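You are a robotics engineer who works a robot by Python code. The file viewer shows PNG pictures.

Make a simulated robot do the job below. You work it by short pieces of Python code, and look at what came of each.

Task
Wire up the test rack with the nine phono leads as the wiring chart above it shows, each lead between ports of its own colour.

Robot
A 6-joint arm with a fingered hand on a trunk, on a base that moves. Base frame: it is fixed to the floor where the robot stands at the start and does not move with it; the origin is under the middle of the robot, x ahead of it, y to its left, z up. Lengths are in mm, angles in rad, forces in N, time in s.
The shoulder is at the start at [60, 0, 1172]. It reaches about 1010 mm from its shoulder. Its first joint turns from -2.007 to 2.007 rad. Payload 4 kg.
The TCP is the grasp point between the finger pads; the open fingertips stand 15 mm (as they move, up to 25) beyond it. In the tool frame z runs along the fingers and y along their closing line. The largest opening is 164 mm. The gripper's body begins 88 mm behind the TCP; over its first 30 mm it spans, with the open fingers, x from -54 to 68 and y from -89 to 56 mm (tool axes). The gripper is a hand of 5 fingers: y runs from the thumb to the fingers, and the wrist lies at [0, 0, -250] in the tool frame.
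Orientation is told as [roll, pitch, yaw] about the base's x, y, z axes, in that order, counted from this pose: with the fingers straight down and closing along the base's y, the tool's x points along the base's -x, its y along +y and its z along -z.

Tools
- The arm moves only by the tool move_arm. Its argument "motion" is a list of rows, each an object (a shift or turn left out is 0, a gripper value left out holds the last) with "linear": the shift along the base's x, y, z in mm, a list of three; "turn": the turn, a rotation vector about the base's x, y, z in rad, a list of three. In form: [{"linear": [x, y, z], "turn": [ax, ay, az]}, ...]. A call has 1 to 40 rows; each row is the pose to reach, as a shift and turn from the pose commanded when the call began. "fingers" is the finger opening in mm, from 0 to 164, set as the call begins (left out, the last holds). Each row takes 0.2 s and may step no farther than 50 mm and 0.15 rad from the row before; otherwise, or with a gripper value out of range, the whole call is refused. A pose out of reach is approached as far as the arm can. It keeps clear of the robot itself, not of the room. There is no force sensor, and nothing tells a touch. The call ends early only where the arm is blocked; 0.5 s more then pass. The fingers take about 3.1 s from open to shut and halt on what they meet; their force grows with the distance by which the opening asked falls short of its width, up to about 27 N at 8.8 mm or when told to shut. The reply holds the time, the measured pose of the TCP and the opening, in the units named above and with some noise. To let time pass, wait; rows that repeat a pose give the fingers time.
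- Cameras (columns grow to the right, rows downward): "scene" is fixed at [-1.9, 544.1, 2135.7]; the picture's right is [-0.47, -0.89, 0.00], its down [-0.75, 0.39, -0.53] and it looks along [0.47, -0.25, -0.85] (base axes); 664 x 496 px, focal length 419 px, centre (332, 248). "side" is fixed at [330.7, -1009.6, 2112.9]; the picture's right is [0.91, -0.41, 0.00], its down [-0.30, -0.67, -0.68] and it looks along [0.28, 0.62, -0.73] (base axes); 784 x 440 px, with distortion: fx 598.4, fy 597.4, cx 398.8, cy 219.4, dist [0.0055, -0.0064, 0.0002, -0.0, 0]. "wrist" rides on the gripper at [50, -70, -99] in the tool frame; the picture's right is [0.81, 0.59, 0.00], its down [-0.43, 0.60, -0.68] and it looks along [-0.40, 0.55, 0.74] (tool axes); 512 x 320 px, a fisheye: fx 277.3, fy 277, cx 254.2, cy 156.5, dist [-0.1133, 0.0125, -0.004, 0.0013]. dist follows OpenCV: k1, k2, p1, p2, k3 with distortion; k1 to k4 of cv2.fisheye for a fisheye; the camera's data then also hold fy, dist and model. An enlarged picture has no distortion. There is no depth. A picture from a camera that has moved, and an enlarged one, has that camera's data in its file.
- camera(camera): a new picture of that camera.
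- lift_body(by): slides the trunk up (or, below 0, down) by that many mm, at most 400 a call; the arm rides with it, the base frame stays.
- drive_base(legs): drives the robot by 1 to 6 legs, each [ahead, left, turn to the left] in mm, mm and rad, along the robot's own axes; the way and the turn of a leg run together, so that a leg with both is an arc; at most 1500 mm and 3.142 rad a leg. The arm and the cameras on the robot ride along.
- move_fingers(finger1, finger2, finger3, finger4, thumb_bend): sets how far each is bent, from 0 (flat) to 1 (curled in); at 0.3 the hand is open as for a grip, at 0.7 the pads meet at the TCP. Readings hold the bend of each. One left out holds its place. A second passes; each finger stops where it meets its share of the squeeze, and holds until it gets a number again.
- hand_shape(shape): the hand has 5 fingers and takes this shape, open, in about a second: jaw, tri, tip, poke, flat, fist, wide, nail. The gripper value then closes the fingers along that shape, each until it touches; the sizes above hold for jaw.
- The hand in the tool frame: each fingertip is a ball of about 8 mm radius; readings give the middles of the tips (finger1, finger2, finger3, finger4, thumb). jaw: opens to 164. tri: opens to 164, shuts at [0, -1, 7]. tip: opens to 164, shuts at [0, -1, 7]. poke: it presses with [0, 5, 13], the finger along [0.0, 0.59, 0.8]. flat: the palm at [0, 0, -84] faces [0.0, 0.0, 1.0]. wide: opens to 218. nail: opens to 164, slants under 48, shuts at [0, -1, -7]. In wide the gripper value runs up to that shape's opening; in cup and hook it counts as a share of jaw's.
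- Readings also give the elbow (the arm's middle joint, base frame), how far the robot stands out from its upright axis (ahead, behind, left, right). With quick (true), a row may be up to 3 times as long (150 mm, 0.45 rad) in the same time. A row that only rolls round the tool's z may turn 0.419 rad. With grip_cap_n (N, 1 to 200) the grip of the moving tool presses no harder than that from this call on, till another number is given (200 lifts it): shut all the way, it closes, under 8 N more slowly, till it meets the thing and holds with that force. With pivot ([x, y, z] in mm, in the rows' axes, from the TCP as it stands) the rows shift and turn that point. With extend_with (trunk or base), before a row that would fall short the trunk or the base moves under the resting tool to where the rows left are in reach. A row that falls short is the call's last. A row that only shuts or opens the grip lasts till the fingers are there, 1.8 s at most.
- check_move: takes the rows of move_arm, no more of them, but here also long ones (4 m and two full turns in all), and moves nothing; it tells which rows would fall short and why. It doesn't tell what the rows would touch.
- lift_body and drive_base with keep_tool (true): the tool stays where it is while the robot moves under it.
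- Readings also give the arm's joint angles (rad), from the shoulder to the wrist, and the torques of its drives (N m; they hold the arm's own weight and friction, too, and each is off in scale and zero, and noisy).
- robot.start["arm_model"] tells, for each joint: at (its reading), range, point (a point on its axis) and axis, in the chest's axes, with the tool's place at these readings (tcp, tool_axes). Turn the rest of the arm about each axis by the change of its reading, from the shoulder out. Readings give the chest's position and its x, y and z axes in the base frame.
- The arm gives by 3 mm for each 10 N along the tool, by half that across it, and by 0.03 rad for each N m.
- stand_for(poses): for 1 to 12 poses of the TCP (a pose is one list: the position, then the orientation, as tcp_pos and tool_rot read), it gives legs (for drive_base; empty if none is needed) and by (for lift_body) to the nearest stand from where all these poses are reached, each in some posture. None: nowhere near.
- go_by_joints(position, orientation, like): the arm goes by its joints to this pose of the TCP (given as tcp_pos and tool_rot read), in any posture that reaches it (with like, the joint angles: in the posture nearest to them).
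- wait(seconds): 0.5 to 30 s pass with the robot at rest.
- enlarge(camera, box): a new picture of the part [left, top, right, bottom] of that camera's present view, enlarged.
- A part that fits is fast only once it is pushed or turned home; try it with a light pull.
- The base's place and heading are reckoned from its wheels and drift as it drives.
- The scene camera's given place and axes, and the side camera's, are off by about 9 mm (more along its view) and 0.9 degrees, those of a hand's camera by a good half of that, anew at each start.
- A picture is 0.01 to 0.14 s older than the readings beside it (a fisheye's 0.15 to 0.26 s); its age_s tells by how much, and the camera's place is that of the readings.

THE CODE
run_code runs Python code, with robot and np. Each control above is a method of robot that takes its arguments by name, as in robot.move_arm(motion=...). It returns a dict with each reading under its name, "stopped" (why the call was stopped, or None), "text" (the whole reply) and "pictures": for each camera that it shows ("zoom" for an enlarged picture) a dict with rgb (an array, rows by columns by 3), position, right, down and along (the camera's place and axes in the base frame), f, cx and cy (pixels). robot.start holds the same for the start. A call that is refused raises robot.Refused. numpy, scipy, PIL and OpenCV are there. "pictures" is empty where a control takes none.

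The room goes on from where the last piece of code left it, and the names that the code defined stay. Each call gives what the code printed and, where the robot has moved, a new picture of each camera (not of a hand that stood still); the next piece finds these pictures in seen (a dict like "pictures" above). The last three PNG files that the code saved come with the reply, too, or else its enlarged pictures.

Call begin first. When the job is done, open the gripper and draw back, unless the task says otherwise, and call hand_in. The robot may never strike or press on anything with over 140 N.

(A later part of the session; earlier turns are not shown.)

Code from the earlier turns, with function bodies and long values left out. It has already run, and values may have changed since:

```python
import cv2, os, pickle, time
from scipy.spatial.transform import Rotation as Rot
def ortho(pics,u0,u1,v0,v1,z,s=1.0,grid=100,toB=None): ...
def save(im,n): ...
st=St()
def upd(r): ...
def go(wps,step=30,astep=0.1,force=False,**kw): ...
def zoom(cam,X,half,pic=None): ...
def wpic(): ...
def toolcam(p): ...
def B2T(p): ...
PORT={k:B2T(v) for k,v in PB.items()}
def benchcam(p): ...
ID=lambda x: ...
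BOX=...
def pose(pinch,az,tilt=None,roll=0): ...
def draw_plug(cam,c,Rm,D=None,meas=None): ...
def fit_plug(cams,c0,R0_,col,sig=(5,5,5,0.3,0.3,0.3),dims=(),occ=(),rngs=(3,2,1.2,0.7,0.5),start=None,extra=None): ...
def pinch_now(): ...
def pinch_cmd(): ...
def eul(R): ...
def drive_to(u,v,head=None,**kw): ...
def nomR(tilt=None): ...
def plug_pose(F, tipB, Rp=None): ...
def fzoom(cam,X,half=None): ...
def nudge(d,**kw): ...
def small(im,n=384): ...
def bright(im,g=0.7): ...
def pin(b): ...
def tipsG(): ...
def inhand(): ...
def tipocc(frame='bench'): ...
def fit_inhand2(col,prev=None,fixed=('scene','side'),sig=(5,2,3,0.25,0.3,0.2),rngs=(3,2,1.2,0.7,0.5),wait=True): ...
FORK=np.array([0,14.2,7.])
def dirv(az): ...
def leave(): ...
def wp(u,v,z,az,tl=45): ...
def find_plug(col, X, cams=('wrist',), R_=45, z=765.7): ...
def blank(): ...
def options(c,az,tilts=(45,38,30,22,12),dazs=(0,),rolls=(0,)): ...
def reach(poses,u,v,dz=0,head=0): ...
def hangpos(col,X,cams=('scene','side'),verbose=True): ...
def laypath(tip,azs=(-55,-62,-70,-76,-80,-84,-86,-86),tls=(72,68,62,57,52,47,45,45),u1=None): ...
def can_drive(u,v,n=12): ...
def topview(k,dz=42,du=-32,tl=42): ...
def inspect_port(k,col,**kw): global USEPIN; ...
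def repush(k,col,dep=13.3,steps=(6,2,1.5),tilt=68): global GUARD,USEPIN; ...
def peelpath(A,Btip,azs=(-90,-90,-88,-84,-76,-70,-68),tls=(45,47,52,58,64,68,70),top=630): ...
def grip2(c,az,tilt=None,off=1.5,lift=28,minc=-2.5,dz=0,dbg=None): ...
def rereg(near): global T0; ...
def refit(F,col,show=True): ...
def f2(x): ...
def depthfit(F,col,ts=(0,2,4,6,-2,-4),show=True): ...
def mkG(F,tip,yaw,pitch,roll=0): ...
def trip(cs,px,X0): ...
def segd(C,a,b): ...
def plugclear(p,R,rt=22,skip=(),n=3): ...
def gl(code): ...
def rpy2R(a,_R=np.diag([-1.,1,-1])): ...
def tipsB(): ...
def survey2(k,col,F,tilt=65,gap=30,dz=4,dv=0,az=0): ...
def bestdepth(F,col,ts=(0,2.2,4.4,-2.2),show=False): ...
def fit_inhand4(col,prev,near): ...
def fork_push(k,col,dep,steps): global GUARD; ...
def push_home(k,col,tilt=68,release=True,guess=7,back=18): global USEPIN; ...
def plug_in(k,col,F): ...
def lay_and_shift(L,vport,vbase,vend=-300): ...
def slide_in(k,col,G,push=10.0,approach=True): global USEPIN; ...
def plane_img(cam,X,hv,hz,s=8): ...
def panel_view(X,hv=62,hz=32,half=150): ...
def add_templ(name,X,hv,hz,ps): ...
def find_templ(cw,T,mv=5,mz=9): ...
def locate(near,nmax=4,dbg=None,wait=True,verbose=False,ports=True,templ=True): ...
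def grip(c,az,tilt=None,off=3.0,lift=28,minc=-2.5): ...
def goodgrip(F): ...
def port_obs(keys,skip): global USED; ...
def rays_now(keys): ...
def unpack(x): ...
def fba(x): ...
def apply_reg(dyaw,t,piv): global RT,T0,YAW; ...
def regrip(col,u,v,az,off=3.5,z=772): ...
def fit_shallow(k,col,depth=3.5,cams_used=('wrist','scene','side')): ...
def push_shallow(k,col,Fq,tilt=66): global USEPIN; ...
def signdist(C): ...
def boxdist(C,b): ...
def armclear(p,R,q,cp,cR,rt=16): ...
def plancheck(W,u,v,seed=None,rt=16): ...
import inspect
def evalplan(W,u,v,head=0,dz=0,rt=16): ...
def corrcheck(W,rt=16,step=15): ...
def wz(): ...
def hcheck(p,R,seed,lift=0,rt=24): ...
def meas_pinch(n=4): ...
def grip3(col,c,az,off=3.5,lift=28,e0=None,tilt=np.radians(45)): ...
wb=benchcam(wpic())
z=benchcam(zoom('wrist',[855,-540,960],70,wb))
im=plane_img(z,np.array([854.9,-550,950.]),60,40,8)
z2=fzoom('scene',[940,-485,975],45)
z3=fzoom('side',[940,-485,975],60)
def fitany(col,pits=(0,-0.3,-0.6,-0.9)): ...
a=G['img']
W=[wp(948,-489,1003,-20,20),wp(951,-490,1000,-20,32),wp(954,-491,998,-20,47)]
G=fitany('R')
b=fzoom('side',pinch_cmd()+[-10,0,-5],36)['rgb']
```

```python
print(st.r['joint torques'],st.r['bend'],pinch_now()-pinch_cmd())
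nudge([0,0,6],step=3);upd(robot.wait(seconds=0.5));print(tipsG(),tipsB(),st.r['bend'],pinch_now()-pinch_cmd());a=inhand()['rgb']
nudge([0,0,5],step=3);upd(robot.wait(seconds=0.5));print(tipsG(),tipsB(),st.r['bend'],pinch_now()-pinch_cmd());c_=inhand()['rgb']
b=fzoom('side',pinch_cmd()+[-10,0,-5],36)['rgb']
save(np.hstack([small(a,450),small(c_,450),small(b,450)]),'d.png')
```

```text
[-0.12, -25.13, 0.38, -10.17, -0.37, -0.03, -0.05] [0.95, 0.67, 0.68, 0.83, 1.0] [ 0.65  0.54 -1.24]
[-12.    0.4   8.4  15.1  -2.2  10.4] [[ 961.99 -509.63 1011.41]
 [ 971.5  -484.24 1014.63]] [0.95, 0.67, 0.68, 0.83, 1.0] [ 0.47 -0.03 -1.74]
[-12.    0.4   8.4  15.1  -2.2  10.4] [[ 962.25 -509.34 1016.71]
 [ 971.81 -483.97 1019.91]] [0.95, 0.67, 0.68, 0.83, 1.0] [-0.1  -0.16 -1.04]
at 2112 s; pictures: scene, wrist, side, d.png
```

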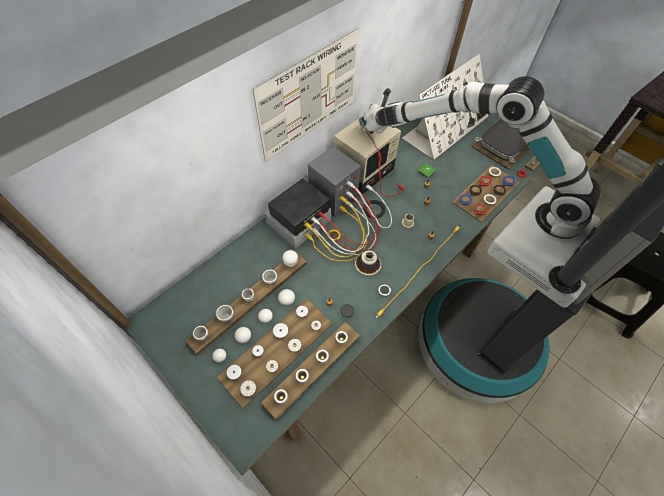

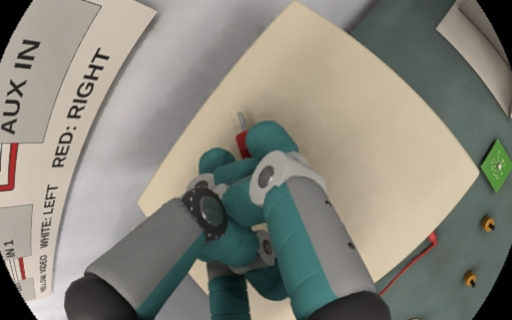

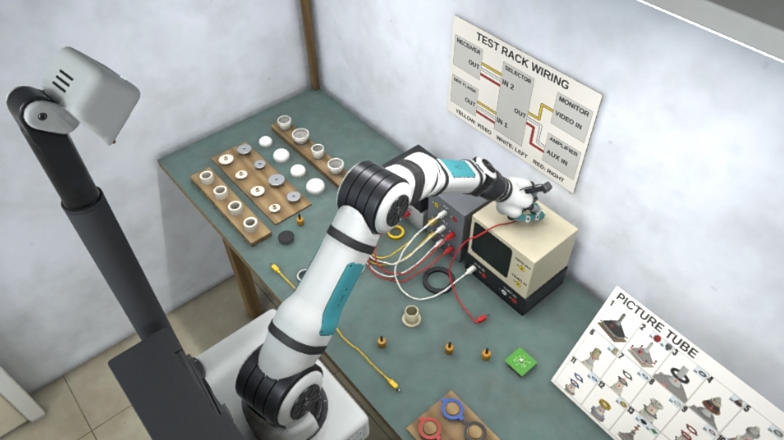

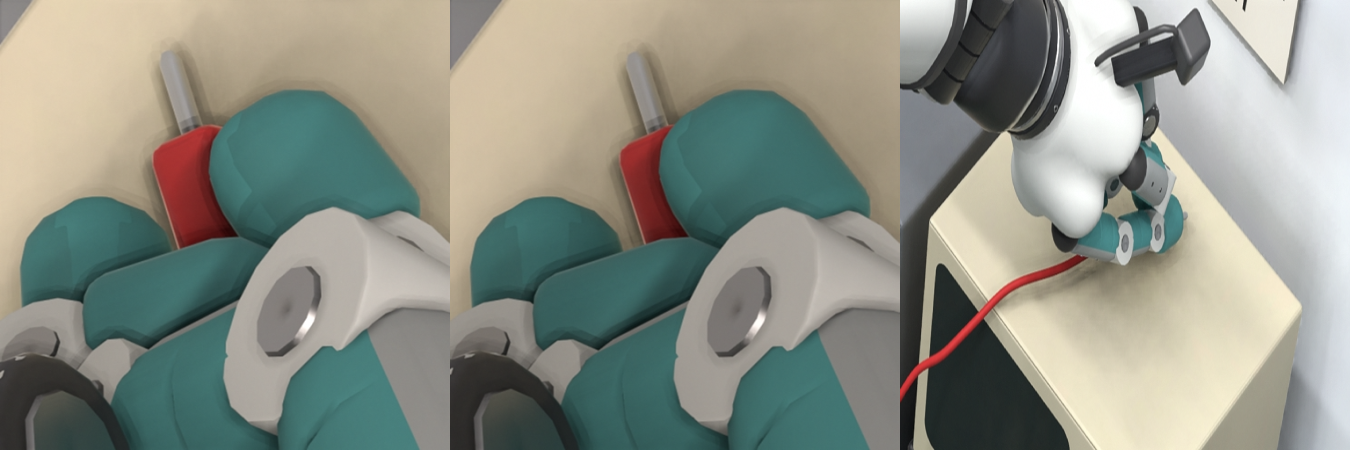

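```python
nudge([0,0,10],step=5);pin(0.58);upd(robot.wait(seconds=0.5));pin(0.605);upd(robot.wait(seconds=0.5));print(tipsG())
cs=[]
for w in (wp(925,-480,1045,-22,45),wp(925,-560,1060,-10,35),wp(900,-420,1050,-40,45)):
    go([w],step=20);upd(robot.wait(seconds=0.7));wb=benchcam(wpic());cs.append(benchcam(zoom('wrist',[958,-494,990],48,wb)))
F=find_plug('R',(958,-494),cams=('wrist',),R_=25,z=990)
F2=fit_plug(cs,F['c'],F['R'],'R',sig=(10,10,6,0.05,0.08,0.4),occ=[],rngs=(4,2.5,1.5,0.8,0.5))
print(F2['c'],eul(F2['R']),[len(m) for m in F2['M']],F2['good'])
save(np.hstack([small(draw_plug(c_,F2['c'],F2['R']),400) for c_ in cs]),'d.png')
```

```text
[-17.5 -23.4   7.5  17.4 -24.6   6.6]
coarse 1.0 [ 974.  -495.5  990. ] -24
plug [ 971.83 -495.19  989.68] ypr [-26.54  -2.44  -1.04] [83] 76
[ 971.   -495.03  992.54] [-25.94   0.78   0.61] [67, 75, 79] 122
at 2122 s; pictures: scene, wrist, side, d.png
```

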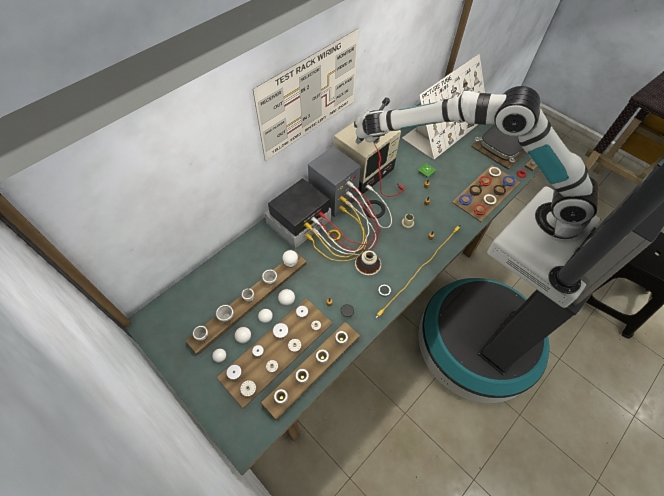

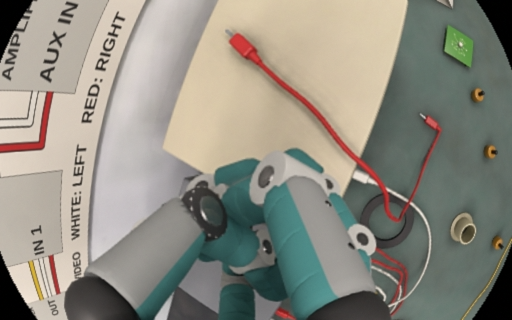

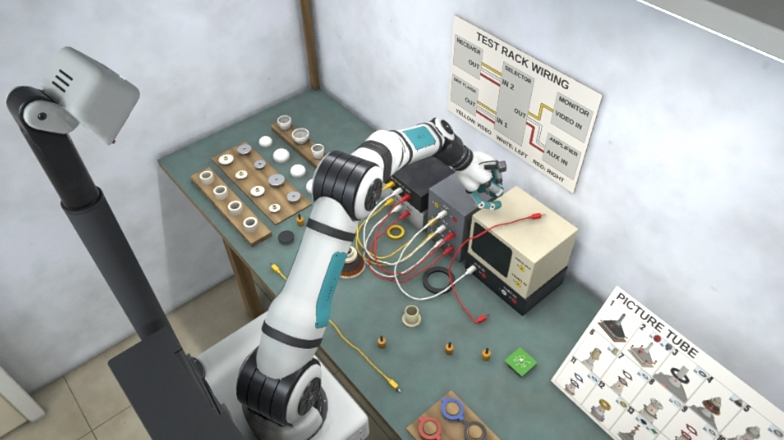

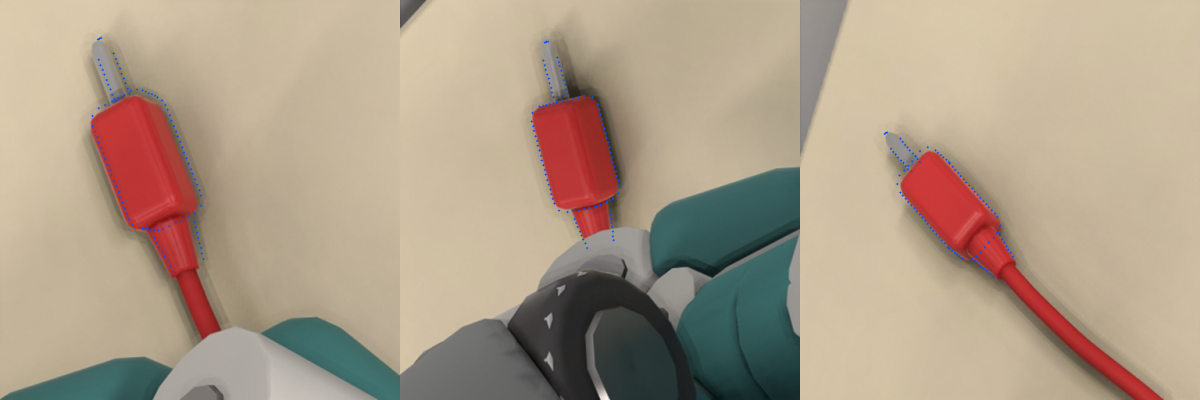

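```python
BOX['mon']=(855,1032,-593,-377,985)
az=np.radians(-26);c=np.array([971.,-495,991.5])
go([pose(c-22*dirv(az)+[0,0,50],az,np.radians(45))],step=20);upd(robot.wait(seconds=0.7))
F=find_plug('R',c[:2],cams=('wrist',),R_=20,z=991.5);e0=pinch_cmd()-pinch_now()
c=F['c'].copy();c[2]=991.5;az=F['az']
grip3('R',c,az,e0=e0,lift=20)
F=fit_inhand2('R',None,fixed=());print(goodgrip(F))
a=fzoom('side',pinch_cmd(),36)['rgb'];save(np.hstack([small(F['img'],400),small(a,400)]),'d.png')
```

```text
coarse 0.76 [ 973.5 -495.5  991.5] -6
plug [ 970.72 -494.19  991.56] ypr [-26.03  -0.55   1.21] [59] 48
offsets [[-1.6, -1.9, 0.8], [-0.3, -1.1, -0.2], [-0.4, -0.8, 0.9], [-0.2, 0.4, 0.5]]
tips [-11.5 -11.1   7.2  10.7 -11.1   7.2] -> [-11.5 -11.1   7.2  10.7 -11.1   7.2] gap 22.2
 wrist only: tip [34.56 -2.08  1.91] [-1.68 -0.57  8.49] 36 33
in hand: centre-mid [ 4.51 -1.73 -2.73] tip [34.56 -2.08  1.91] yaw,pitch(down+),roll [-1.68 -0.57  8.49] n [36] 33
True
at 2136 s; pictures: scene, wrist, side, d.png
```

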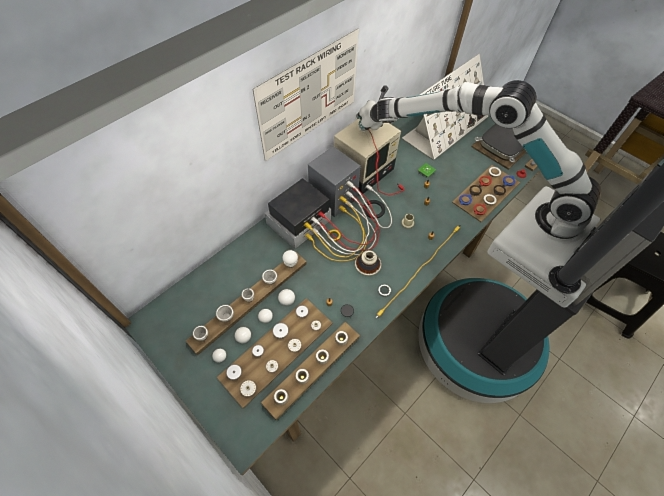

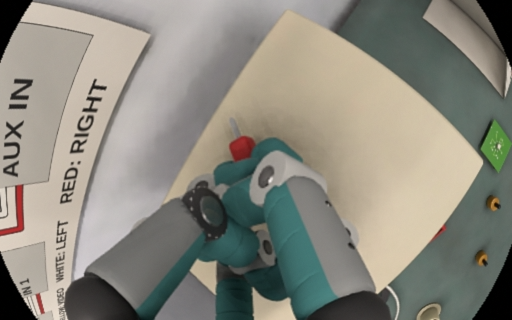

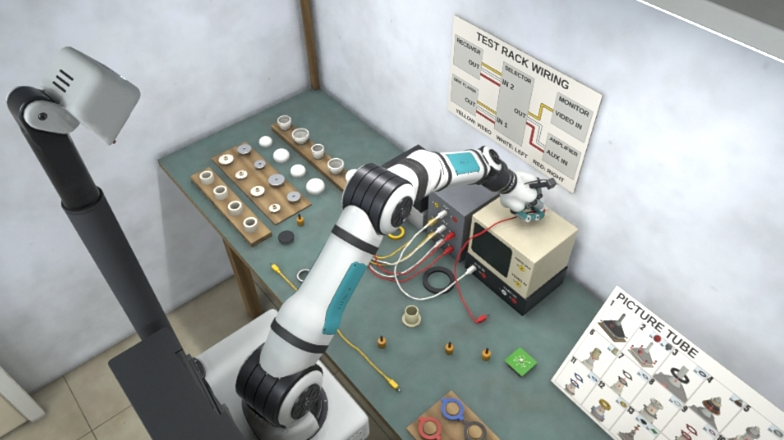

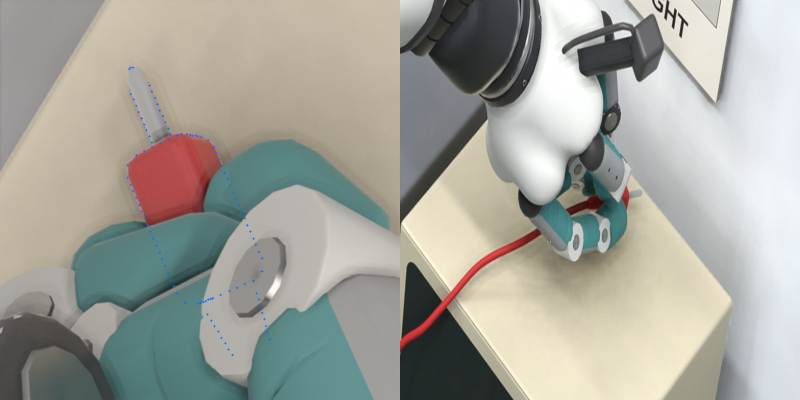

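```python
W=[wp(945,-482,1030,-25,45),wp(865,-450,1045,-20,47),wp(790,-400,1030,-12,52),wp(770,-345,995,-5,57),wp(778,-321.6,965,0,60)]
corrcheck(W,18)
print(evalplan([plug_pose(F,PORT['outR']+[-12,0,0]),plug_pose(F,PORT['outR']+[10,0,0])],127,-552))
go(W,step=16);upd(robot.wait(seconds=0.6))
print(rereg(PORT['outR']))
F=fit_inhand2('R',F,fixed=());print(goodgrip(F));save(small(F['img'],400),'d.png')
```

```text
{'sign': 99, 'mon': 26.5, 'wall': 81.3} ('sel', 67.4) 0.45 [-0.55  0.56  2.1  -2.32  0.67 -0.4 ]
[{'q0': array([-0.47,  0.66,  1.88, -1.97,  0.33, -0.83]), 'q1': array([-0.45,  0.7 ,  1.81, -1.89,  0.3 , -0.93]), 'm': 0.69, 'e': 0.0, 's6': 0.3, 'jump': 0.09, 'sign': 99, 'mon': 32.4, 'wall': 99}, {'q0': array([-0.47,  0.66,  1.88,  1.17, -0.33,  2.31]), 'q1': array([-0.45,  0.7 ,  1.81,  1.25, -0.3 ,  2.22]), 'm': 0.68, 'e': 0.0, 's6': 0.3, 'jump': 0.09, 'sign': 99, 'mon': 32.4, 'wall': 99}]
(array([ 0.22, -0.16, -0.32]), 3)
 wrist only: tip [35.11  1.19 -3.04] [4.64 6.9  0.9 ] 34 24
in hand: centre-mid [ 5.31 -1.25 -4.37] tip [35.11  1.19 -3.04] yaw,pitch(down+),roll [4.64 6.9  0.9 ] n [34] 24
False
at 2142 s; pictures: scene, wrist, side, d.png
```

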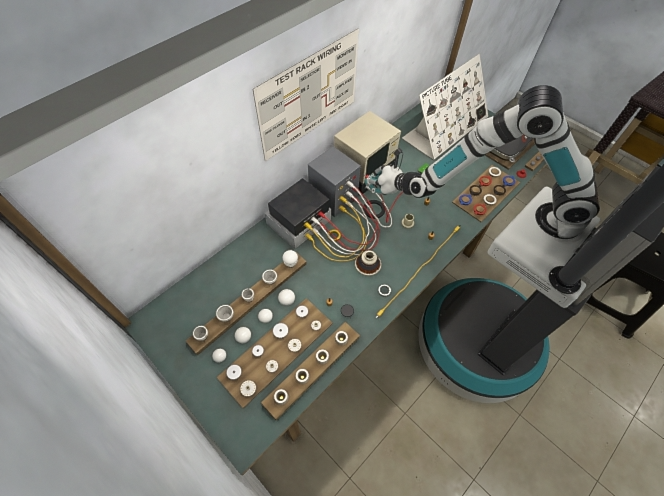

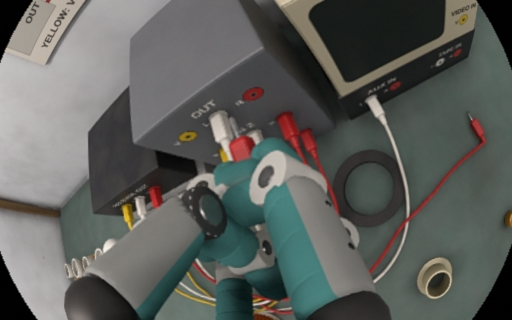

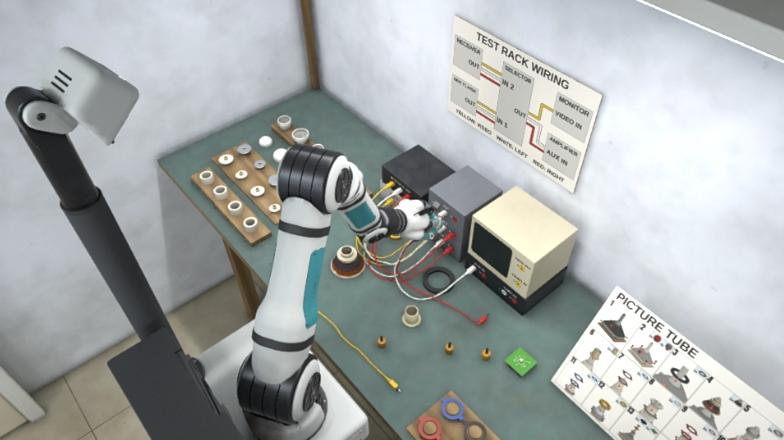

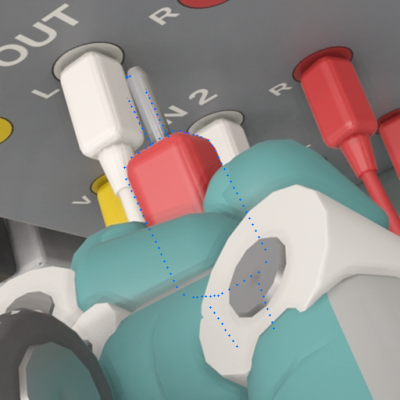

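```python
F=survey2('outR','R',F,gap=24,dz=14,dv=-4);save(F['img'],'d.png')
```

```text
ports 3 drift [-0.11 -0.3   0.51] | centre-mid [ 4.68 -1.75 -2.69] tip [34.73 -2.12  0.86] ypr [-1.74  1.87  6.25] n [36, 21, 35] 76
    0 [34.75 -2.08  0.87] [-1.71  1.72  6.13] 72 [36, 21, 35]
    2.2 [35.31 -0.99 -1.52] [-1.82  1.51  3.7 ] 72 [36, 31, 34]
    4.4 [34.59  0.76 -4.99] [ 4.   11.85 -3.92] 62 [31, 28, 32]
    -2.2 [34.13 -3.18  3.47] [-1.62  1.28  8.38] 50 [36, 13, 34]
best: tip [35.31 -0.99 -1.52] ypr [-1.82  1.51  3.7 ] 72 [36, 31, 34]
at 2144 s; pictures: scene, wrist, side, d.png
```

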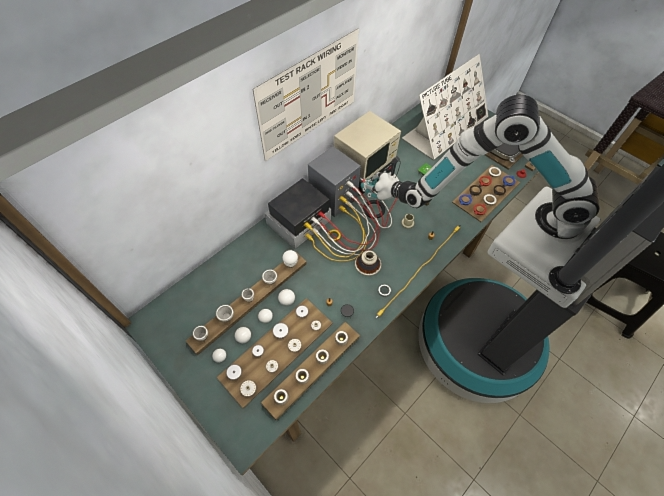

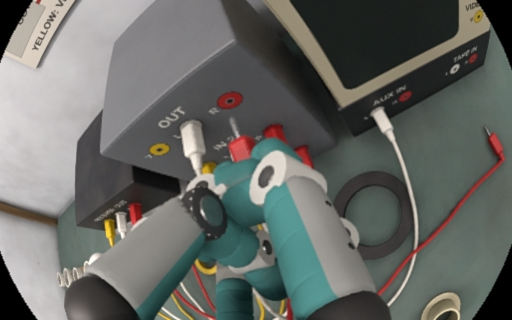

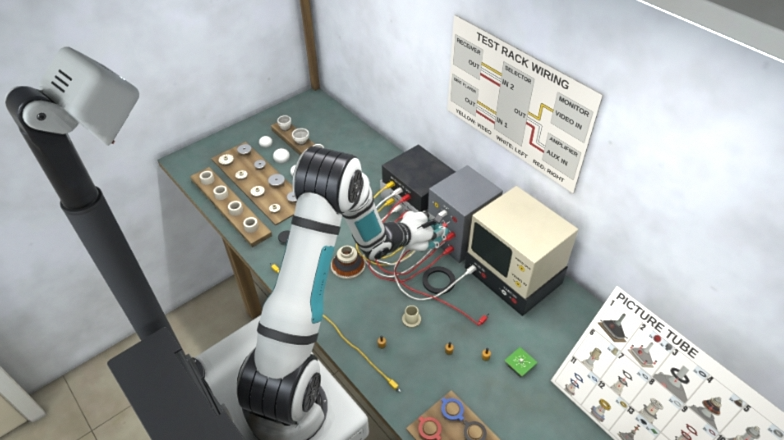

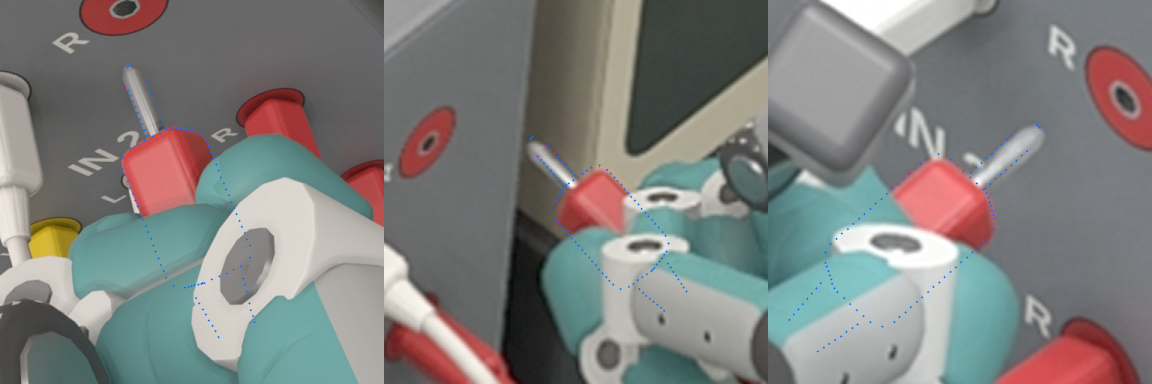

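```python
G=mkG(F,[35.45,-0.75,-2.05],-1.8,1.5,3)
save(G['img'],'a.png')
Fq=plug_in('outR','R',G)
```

```text
servo ports 3 err [-0.36 -0.31  0.21]
tip shift in picture [-0.12 -0.41 -0.23] 31
outR depth 6.9 ypr [-2.  1.  3.] 20 / 20
hand-model tip [7.43 0.4  0.32] [-11.5 -11.1   7.2  11.4 -10.3   7. ]
outR depth 6.4 ypr [-1. -1.  4.] 45 / 50
outR depth 7.3 ypr [-3.  0. -0.] 18 / 37
  pushed 8 fork [-38.56   0.54   1.36] [ -7.7 -11.    5.9  10.6 -14.2   7. ] j1,j6 [3.92 1.94]
outR depth 9.2 ypr [ 1.  0. -1.] 61 / 61
NOT SURE outR
at 2168 s; pictures: scene, wrist, side, a.png, d.png
```

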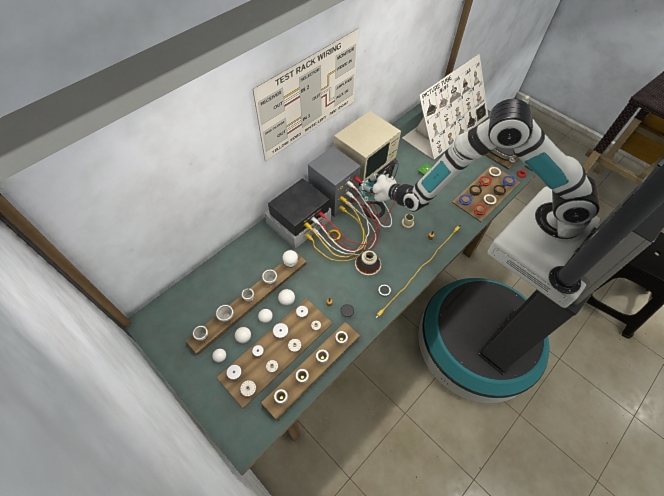

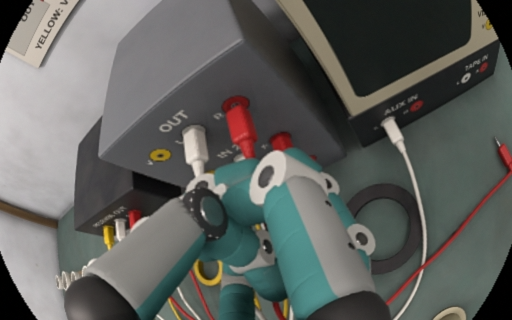

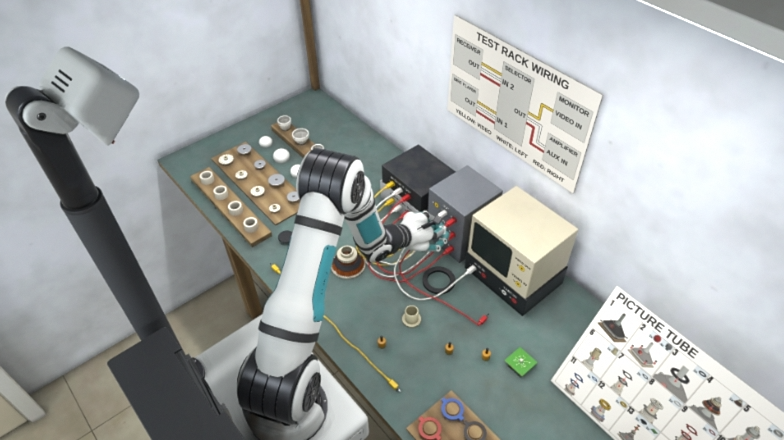

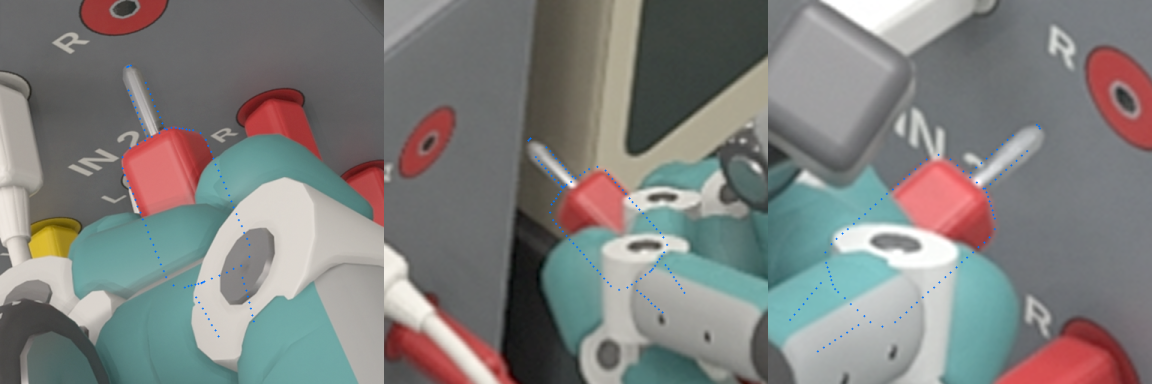

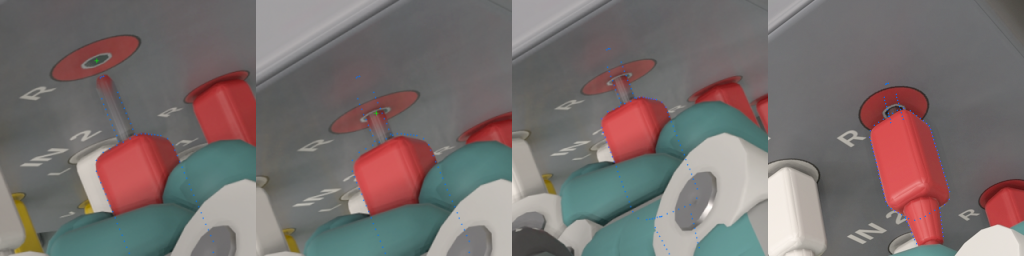

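```python
print(Fq['c']-PORT['outR'],B2T(st.p+st.R@FORK)-PORT['outR']);blank()
```

```text
[-16.2   -0.29   0.18] [-48.25   0.59   1.86]
at 2168 s; pictures: d.png
```

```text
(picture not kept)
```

```python
src=inspect.getsource(fork_push).replace("Fq['good']<20","Fq['good']<8");exec(src)
Fq,im=push_home('outR','R',release=False,guess=9);save(im,'d.png')
```

```text
outR depth 9.3 ypr [ 1.  0. -0.] 60 / 61
outR depth 9.3 ypr [ 2. -0. -3.] 38 / 38
  pushed 8 fork [-37.31   0.84  -0.44] [-10.  -14.2   8.2   9.9 -12.5   8. ] j1,j6 [3.68 2.93]
outR depth 13.8 ypr [ 1. -0. -6.] 33 / 35
  pushed 11 fork [-33.72   0.48   0.38] [ -9.7 -14.5   9.7   9.9 -12.5   8. ] j1,j6 [3.92 2.96]
outR depth 14.0 ypr [ 1.  0. -7.] 49 / 51
HOME outR
at 2180 s; pictures: scene, wrist, side, d.png
```

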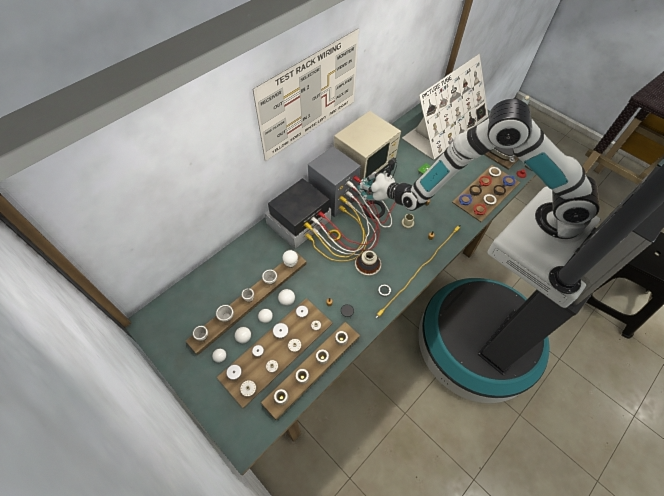

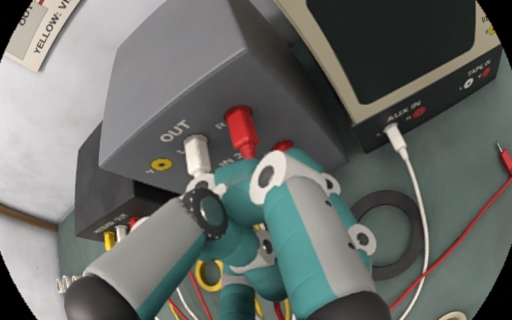

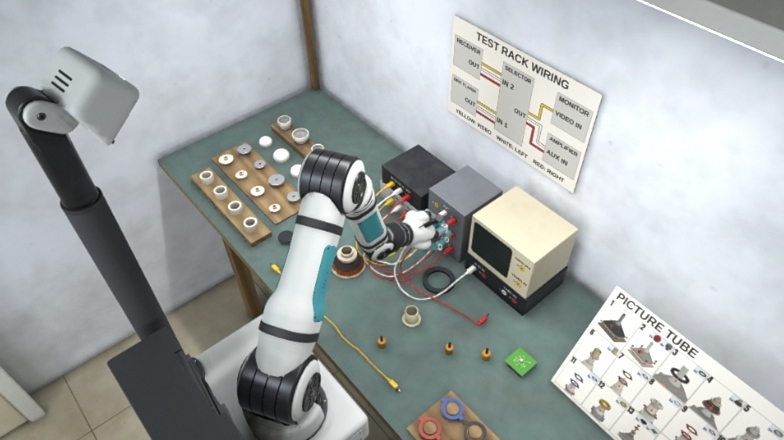

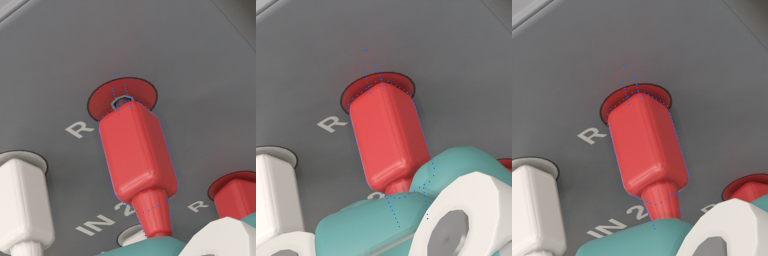

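```python
leave();go([wp(740,-400,1030,-5,50)],step=25)
print(can_drive(60,-665));drive_to(60,-665,keep_tool=True)
W=[wp(730,-480,960,-5,48),wp(725,-505,880,0,45)];corrcheck(W,26);go(W,step=25);upd(robot.wait(seconds=0.6))
print(rereg(PORT['auxR']))
F=find_plug('R',(755,-512),cams=('wrist',),R_=40)
a=fzoom('scene',[740,-440,790],55)['rgb'];save(np.hstack([small(F['img'],450),small(a,450)]),'d.png');print(st.q)
```

```text
(array([-0.57,  0.5 ,  0.  ,  1.85, -1.49,  0.49, -1.19]), 0.37, 0.0)
base [  56.77 -661.8     0.45] -0.002
{'sign': 99, 'mon': 99, 'wall': 99} ('pot2', 87.3) 0.41 [-0.35  0.68  2.01 -2.45  0.39 -0.4 ]
(array([0., 0., 0.]), 0)
coarse 0.92 [ 767.  -534.   765.7] 6
plug [ 765.21 -534.7   765.86] ypr [ 7.87 -2.32 -1.79] [82] 76
[-0.36  0.68  0.    2.01 -2.43  0.39 -0.42]
at 2190 s; pictures: scene, wrist, side, d.png
```

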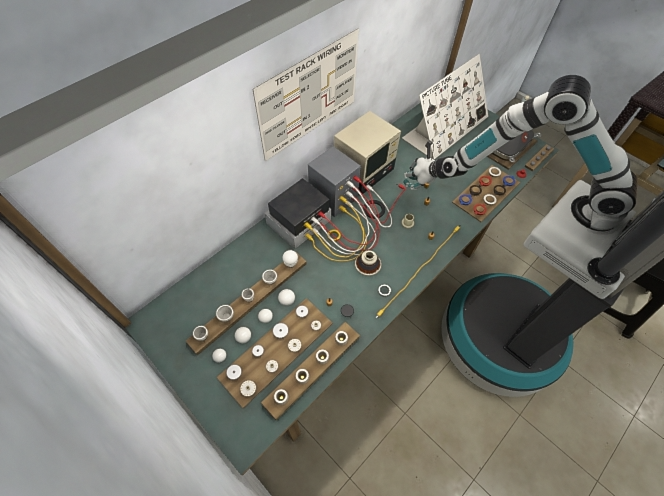

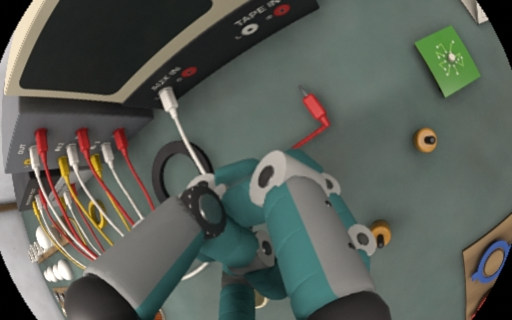

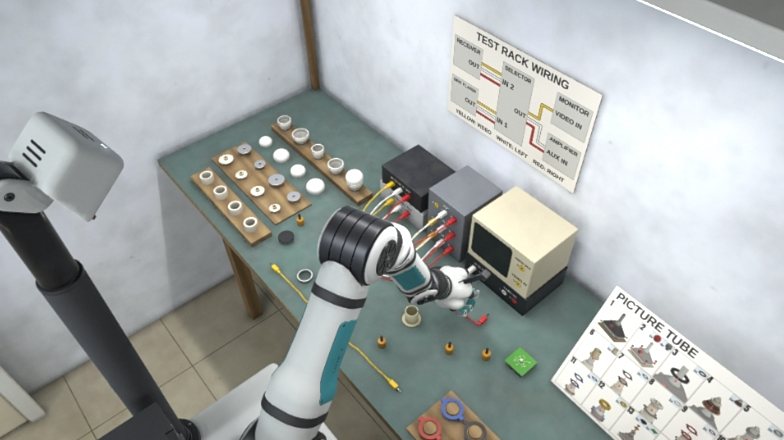

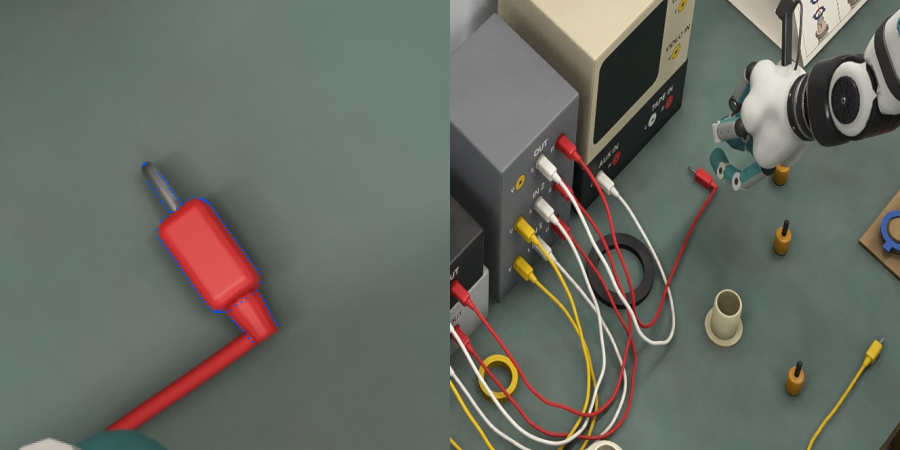

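```python
c=F['c'].copy();c[2]=765.7;az=F['az']
options(c,az,(45,),(0,-8))
az=az-np.radians(5)
P=pose(c-22*dirv(az)+[0,0,50],az,np.radians(45));corrcheck([P],26);go([P],step=20);upd(robot.wait(seconds=0.7))
F=find_plug('R',c[:2],cams=('wrist',),R_=20);e0=pinch_cmd()-pinch_now();print(st.q,e0);save(F['img'],'d.png')
```

```text
45 0 0 [('pot3', 22.3), ('pot2', 22.4)] []
45 -8 0 [('pot2', 22.6), ('pot3', 29.7)] [(array([-0.27,  1.  ,  1.79, -2.7 ,  0.46, -0.21]), 0.16)]
{'sign': 99, 'mon': 99, 'wall': 99} ('pot3', 36.5) 0.07 [-0.26  0.85  1.93 -2.79  0.44 -0.17]
coarse 0.76 [ 767.71 -535.7   765.7 ] 24
plug [ 765.05 -535.71  765.75] ypr [ 8.67 -0.28 -0.2 ] [57] 54
[-0.26  0.85  0.    1.93 -2.8   0.44 -0.16] [-0.95  0.55  0.09]
at 2192 s; pictures: scene, wrist, side, d.png
```

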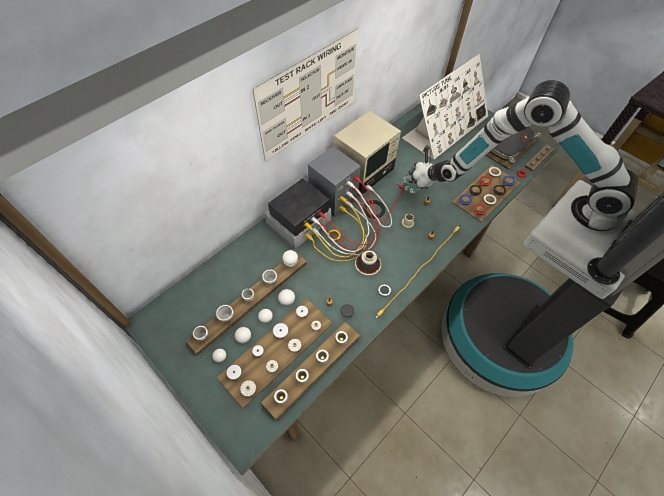

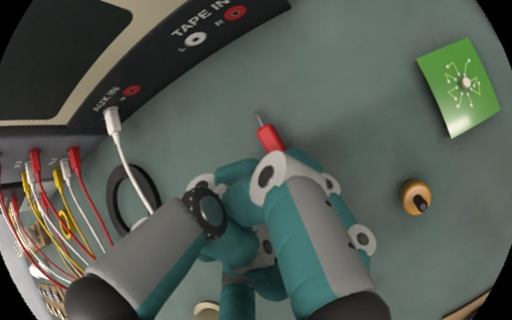

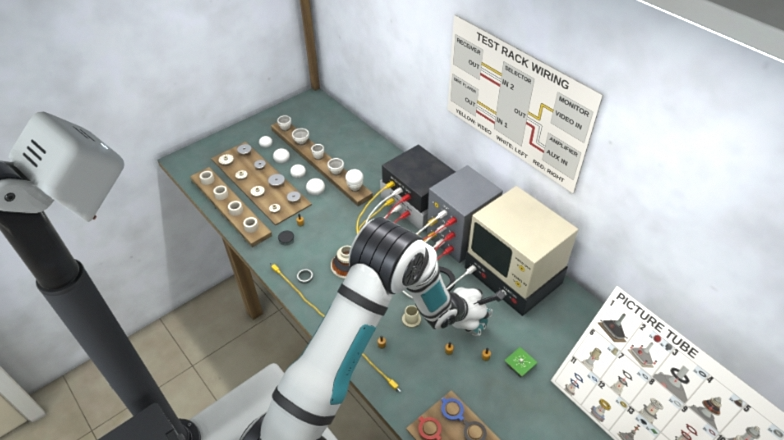

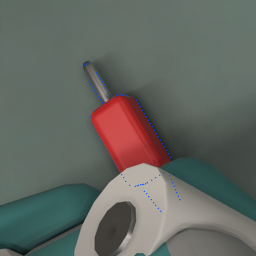

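```python
print(can_drive(45,-725));drive_to(45,-725,keep_tool=True);upd(robot.wait(seconds=0.7))
F=find_plug('R',c[:2],cams=('wrist',),R_=20);e0=pinch_cmd()-pinch_now();print(st.q,e0)
c=F['c'].copy();c[2]=765.7;az=F['az']-np.radians(3);assert F['good']>42
grip3('R',c,az,e0=e0,lift=22)
F=fit_inhand2('R',None,fixed=());print(goodgrip(F))
a=fzoom('scene',pinch_cmd(),36)['rgb'];save(np.hstack([small(F['img'],400),small(a,400)]),'d.png')
```

```text
(array([-0.37,  0.89,  0.  ,  1.83, -2.53,  0.4 , -0.34]), 0.09, 0.0)
base [  47.19 -725.83    0.45] 0.003
coarse 0.76 [ 766.21 -534.7   765.7 ] 24
plug [ 763.26 -535.05  765.75] ypr [ 8.8  -0.08  0.02] [57] 52
[-0.37  0.89  0.    1.83 -2.54  0.41 -0.33] [0.  0.  0.2]
offsets [[-1.0, -0.2, 0.1], [0.0, 0.0, 0.2], [-1.9, 0.6, -1.3], [-0.4, -1.4, -1.1]]
tips [-10.5  -9.8   8.9  12.7 -11.7   8.7] -> [-10.5  -9.8   8.9  12.7 -11.7   8.7] gap 23.3
 wrist only: tip [36.58 -2.83  3.66] [-1.84 -3.77 14.46] 43 37
in hand: centre-mid [ 5.2  -0.91 -1.52] tip [36.58 -2.83  3.66] yaw,pitch(down+),roll [-1.84 -3.77 14.46] n [43] 37
True
at 2207 s; pictures: scene, wrist, side, d.png
```

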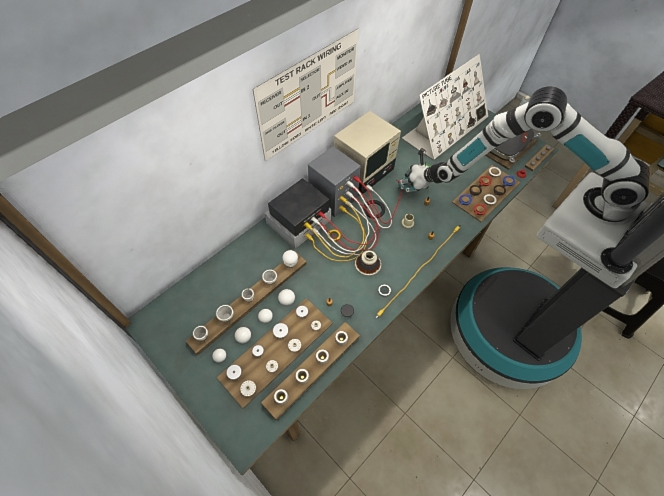

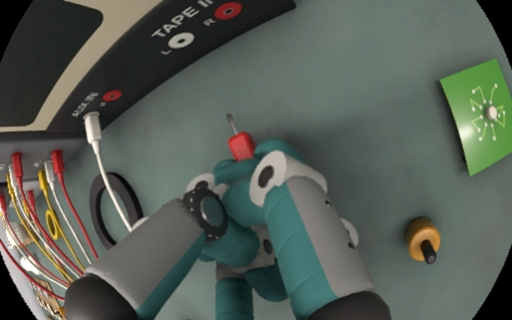

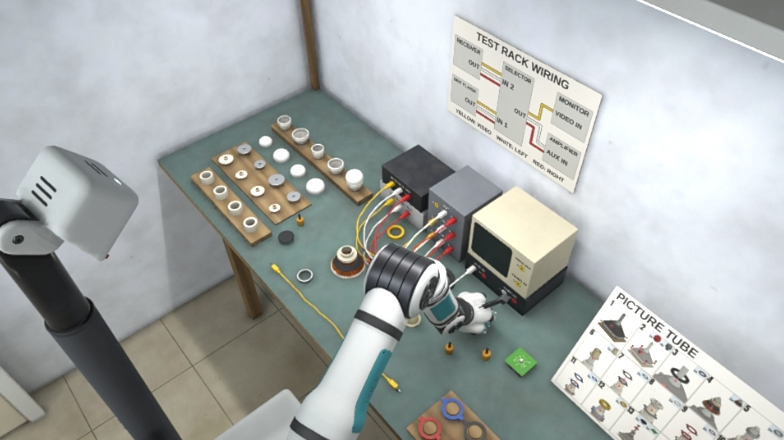

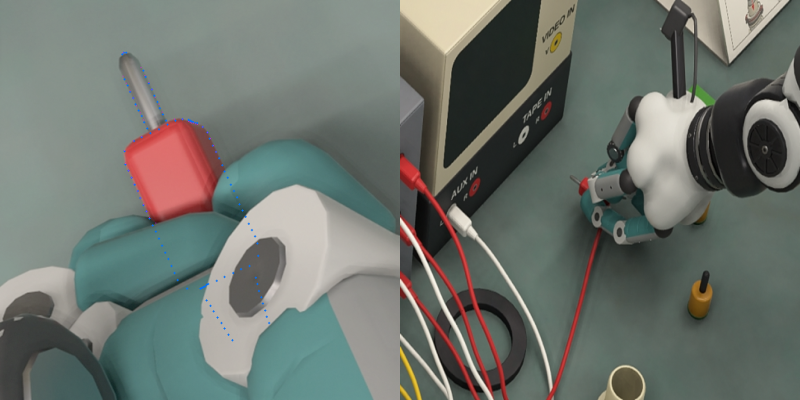

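```python
W1=[wp(778,-535,792,-25,45),wp(785,-538,792,-55,45)]
W2=[wp(745,-490,795,-50,45),wp(715,-470,800,-30,45),wp(715,-462,805,-10,45)]
W3=[wp(765,-455,815,-3,48)]
corrcheck(W1+W2+W3,18)
go(W1,step=10,astep=0.07);upd(robot.wait(seconds=0.5));a=fzoom('scene',[740,-470,780],45)['rgb'];a2=fzoom('side',[740,-470,780],45)['rgb']
go(W2,step=10,astep=0.07);upd(robot.wait(seconds=0.5));b=fzoom('scene',[720,-430,780],45)['rgb'];print(tipsG())
save(np.hstack([small(a,420),small(a2,420),small(b,420)]),'d.png')
```

```text
{'sign': 99, 'mon': 33.8, 'wall': 99} ('sleeve', 25.5) 0.31 [-0.53  1.    1.61 -2.02  0.47 -0.65]
[-10.5  -9.8   8.9  12.7 -11.7   8.7]
at 2216 s; pictures: scene, wrist, side, d.png
```

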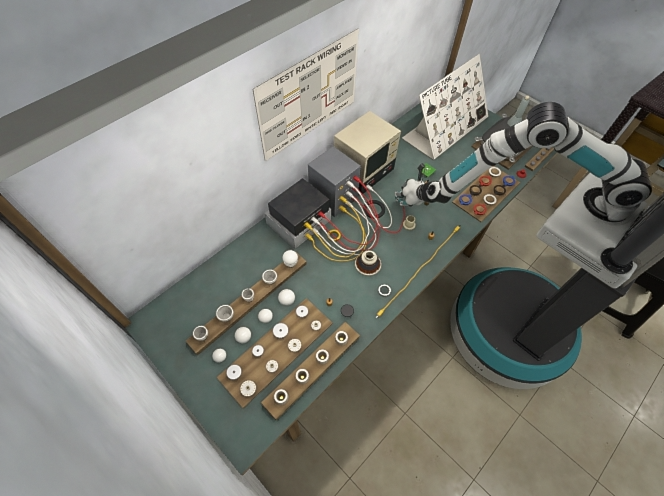

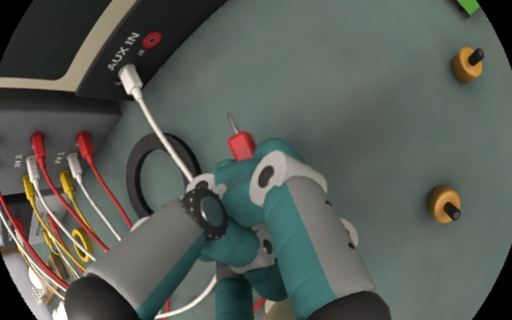

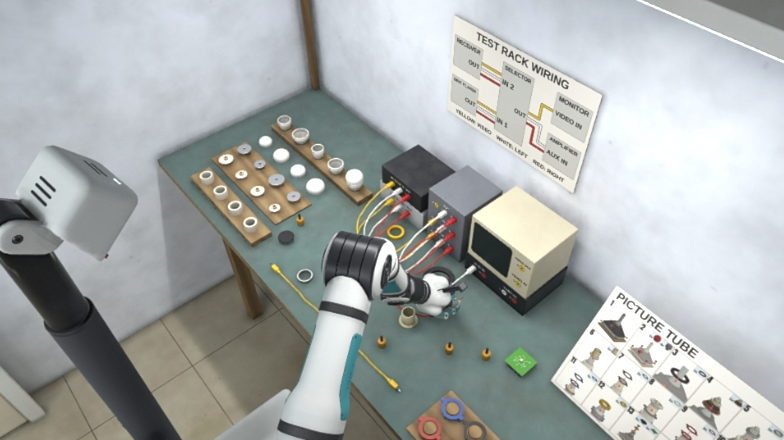

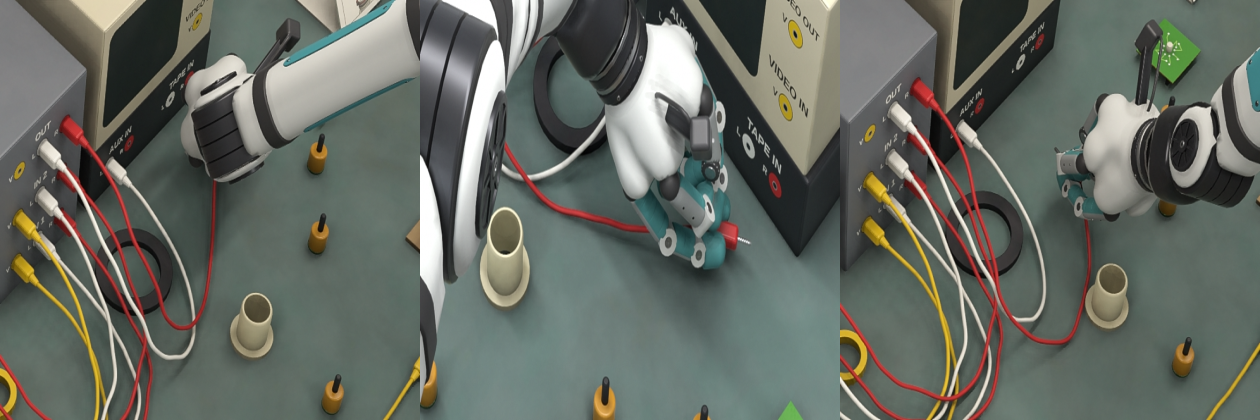

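```python
W3=[wp(750,-455,815,-5,48),wp(778,-449,830,0,56)]
corrcheck(W3,18)
go(W3,step=10,astep=0.07);upd(robot.wait(seconds=0.6))
print(rereg(PORT['auxR']))
F=fit_inhand2('R',F,fixed=());print(goodgrip(F))
b=fzoom('scene',[720,-430,780],45)['rgb'];z=fzoom('scene',[626,-403,760],41);o=ortho([z],560,700,-470,-330,762,3,toB=ID)
save(np.hstack([small(F['img'],420),small(b,420),small(o,420)]),'d.png')
```

```text
{'sign': 99, 'mon': 66.9, 'wall': 99} ('sleeve', 32.8) 0.57 [-0.54  1.01  1.65 -2.29  0.6  -0.44]
(array([ 1.21, -0.51,  1.18]), 3)
 wrist only: tip [37.08 -3.06  3.7 ] [-2.48 -4.1  14.74] 43 37
in hand: centre-mid [ 5.55 -1.67 -1.37] tip [37.08 -3.06  3.7 ] yaw,pitch(down+),roll [-2.48 -4.1  14.74] n [43] 37
True
at 2220 s; pictures: scene, wrist, side, d.png
```

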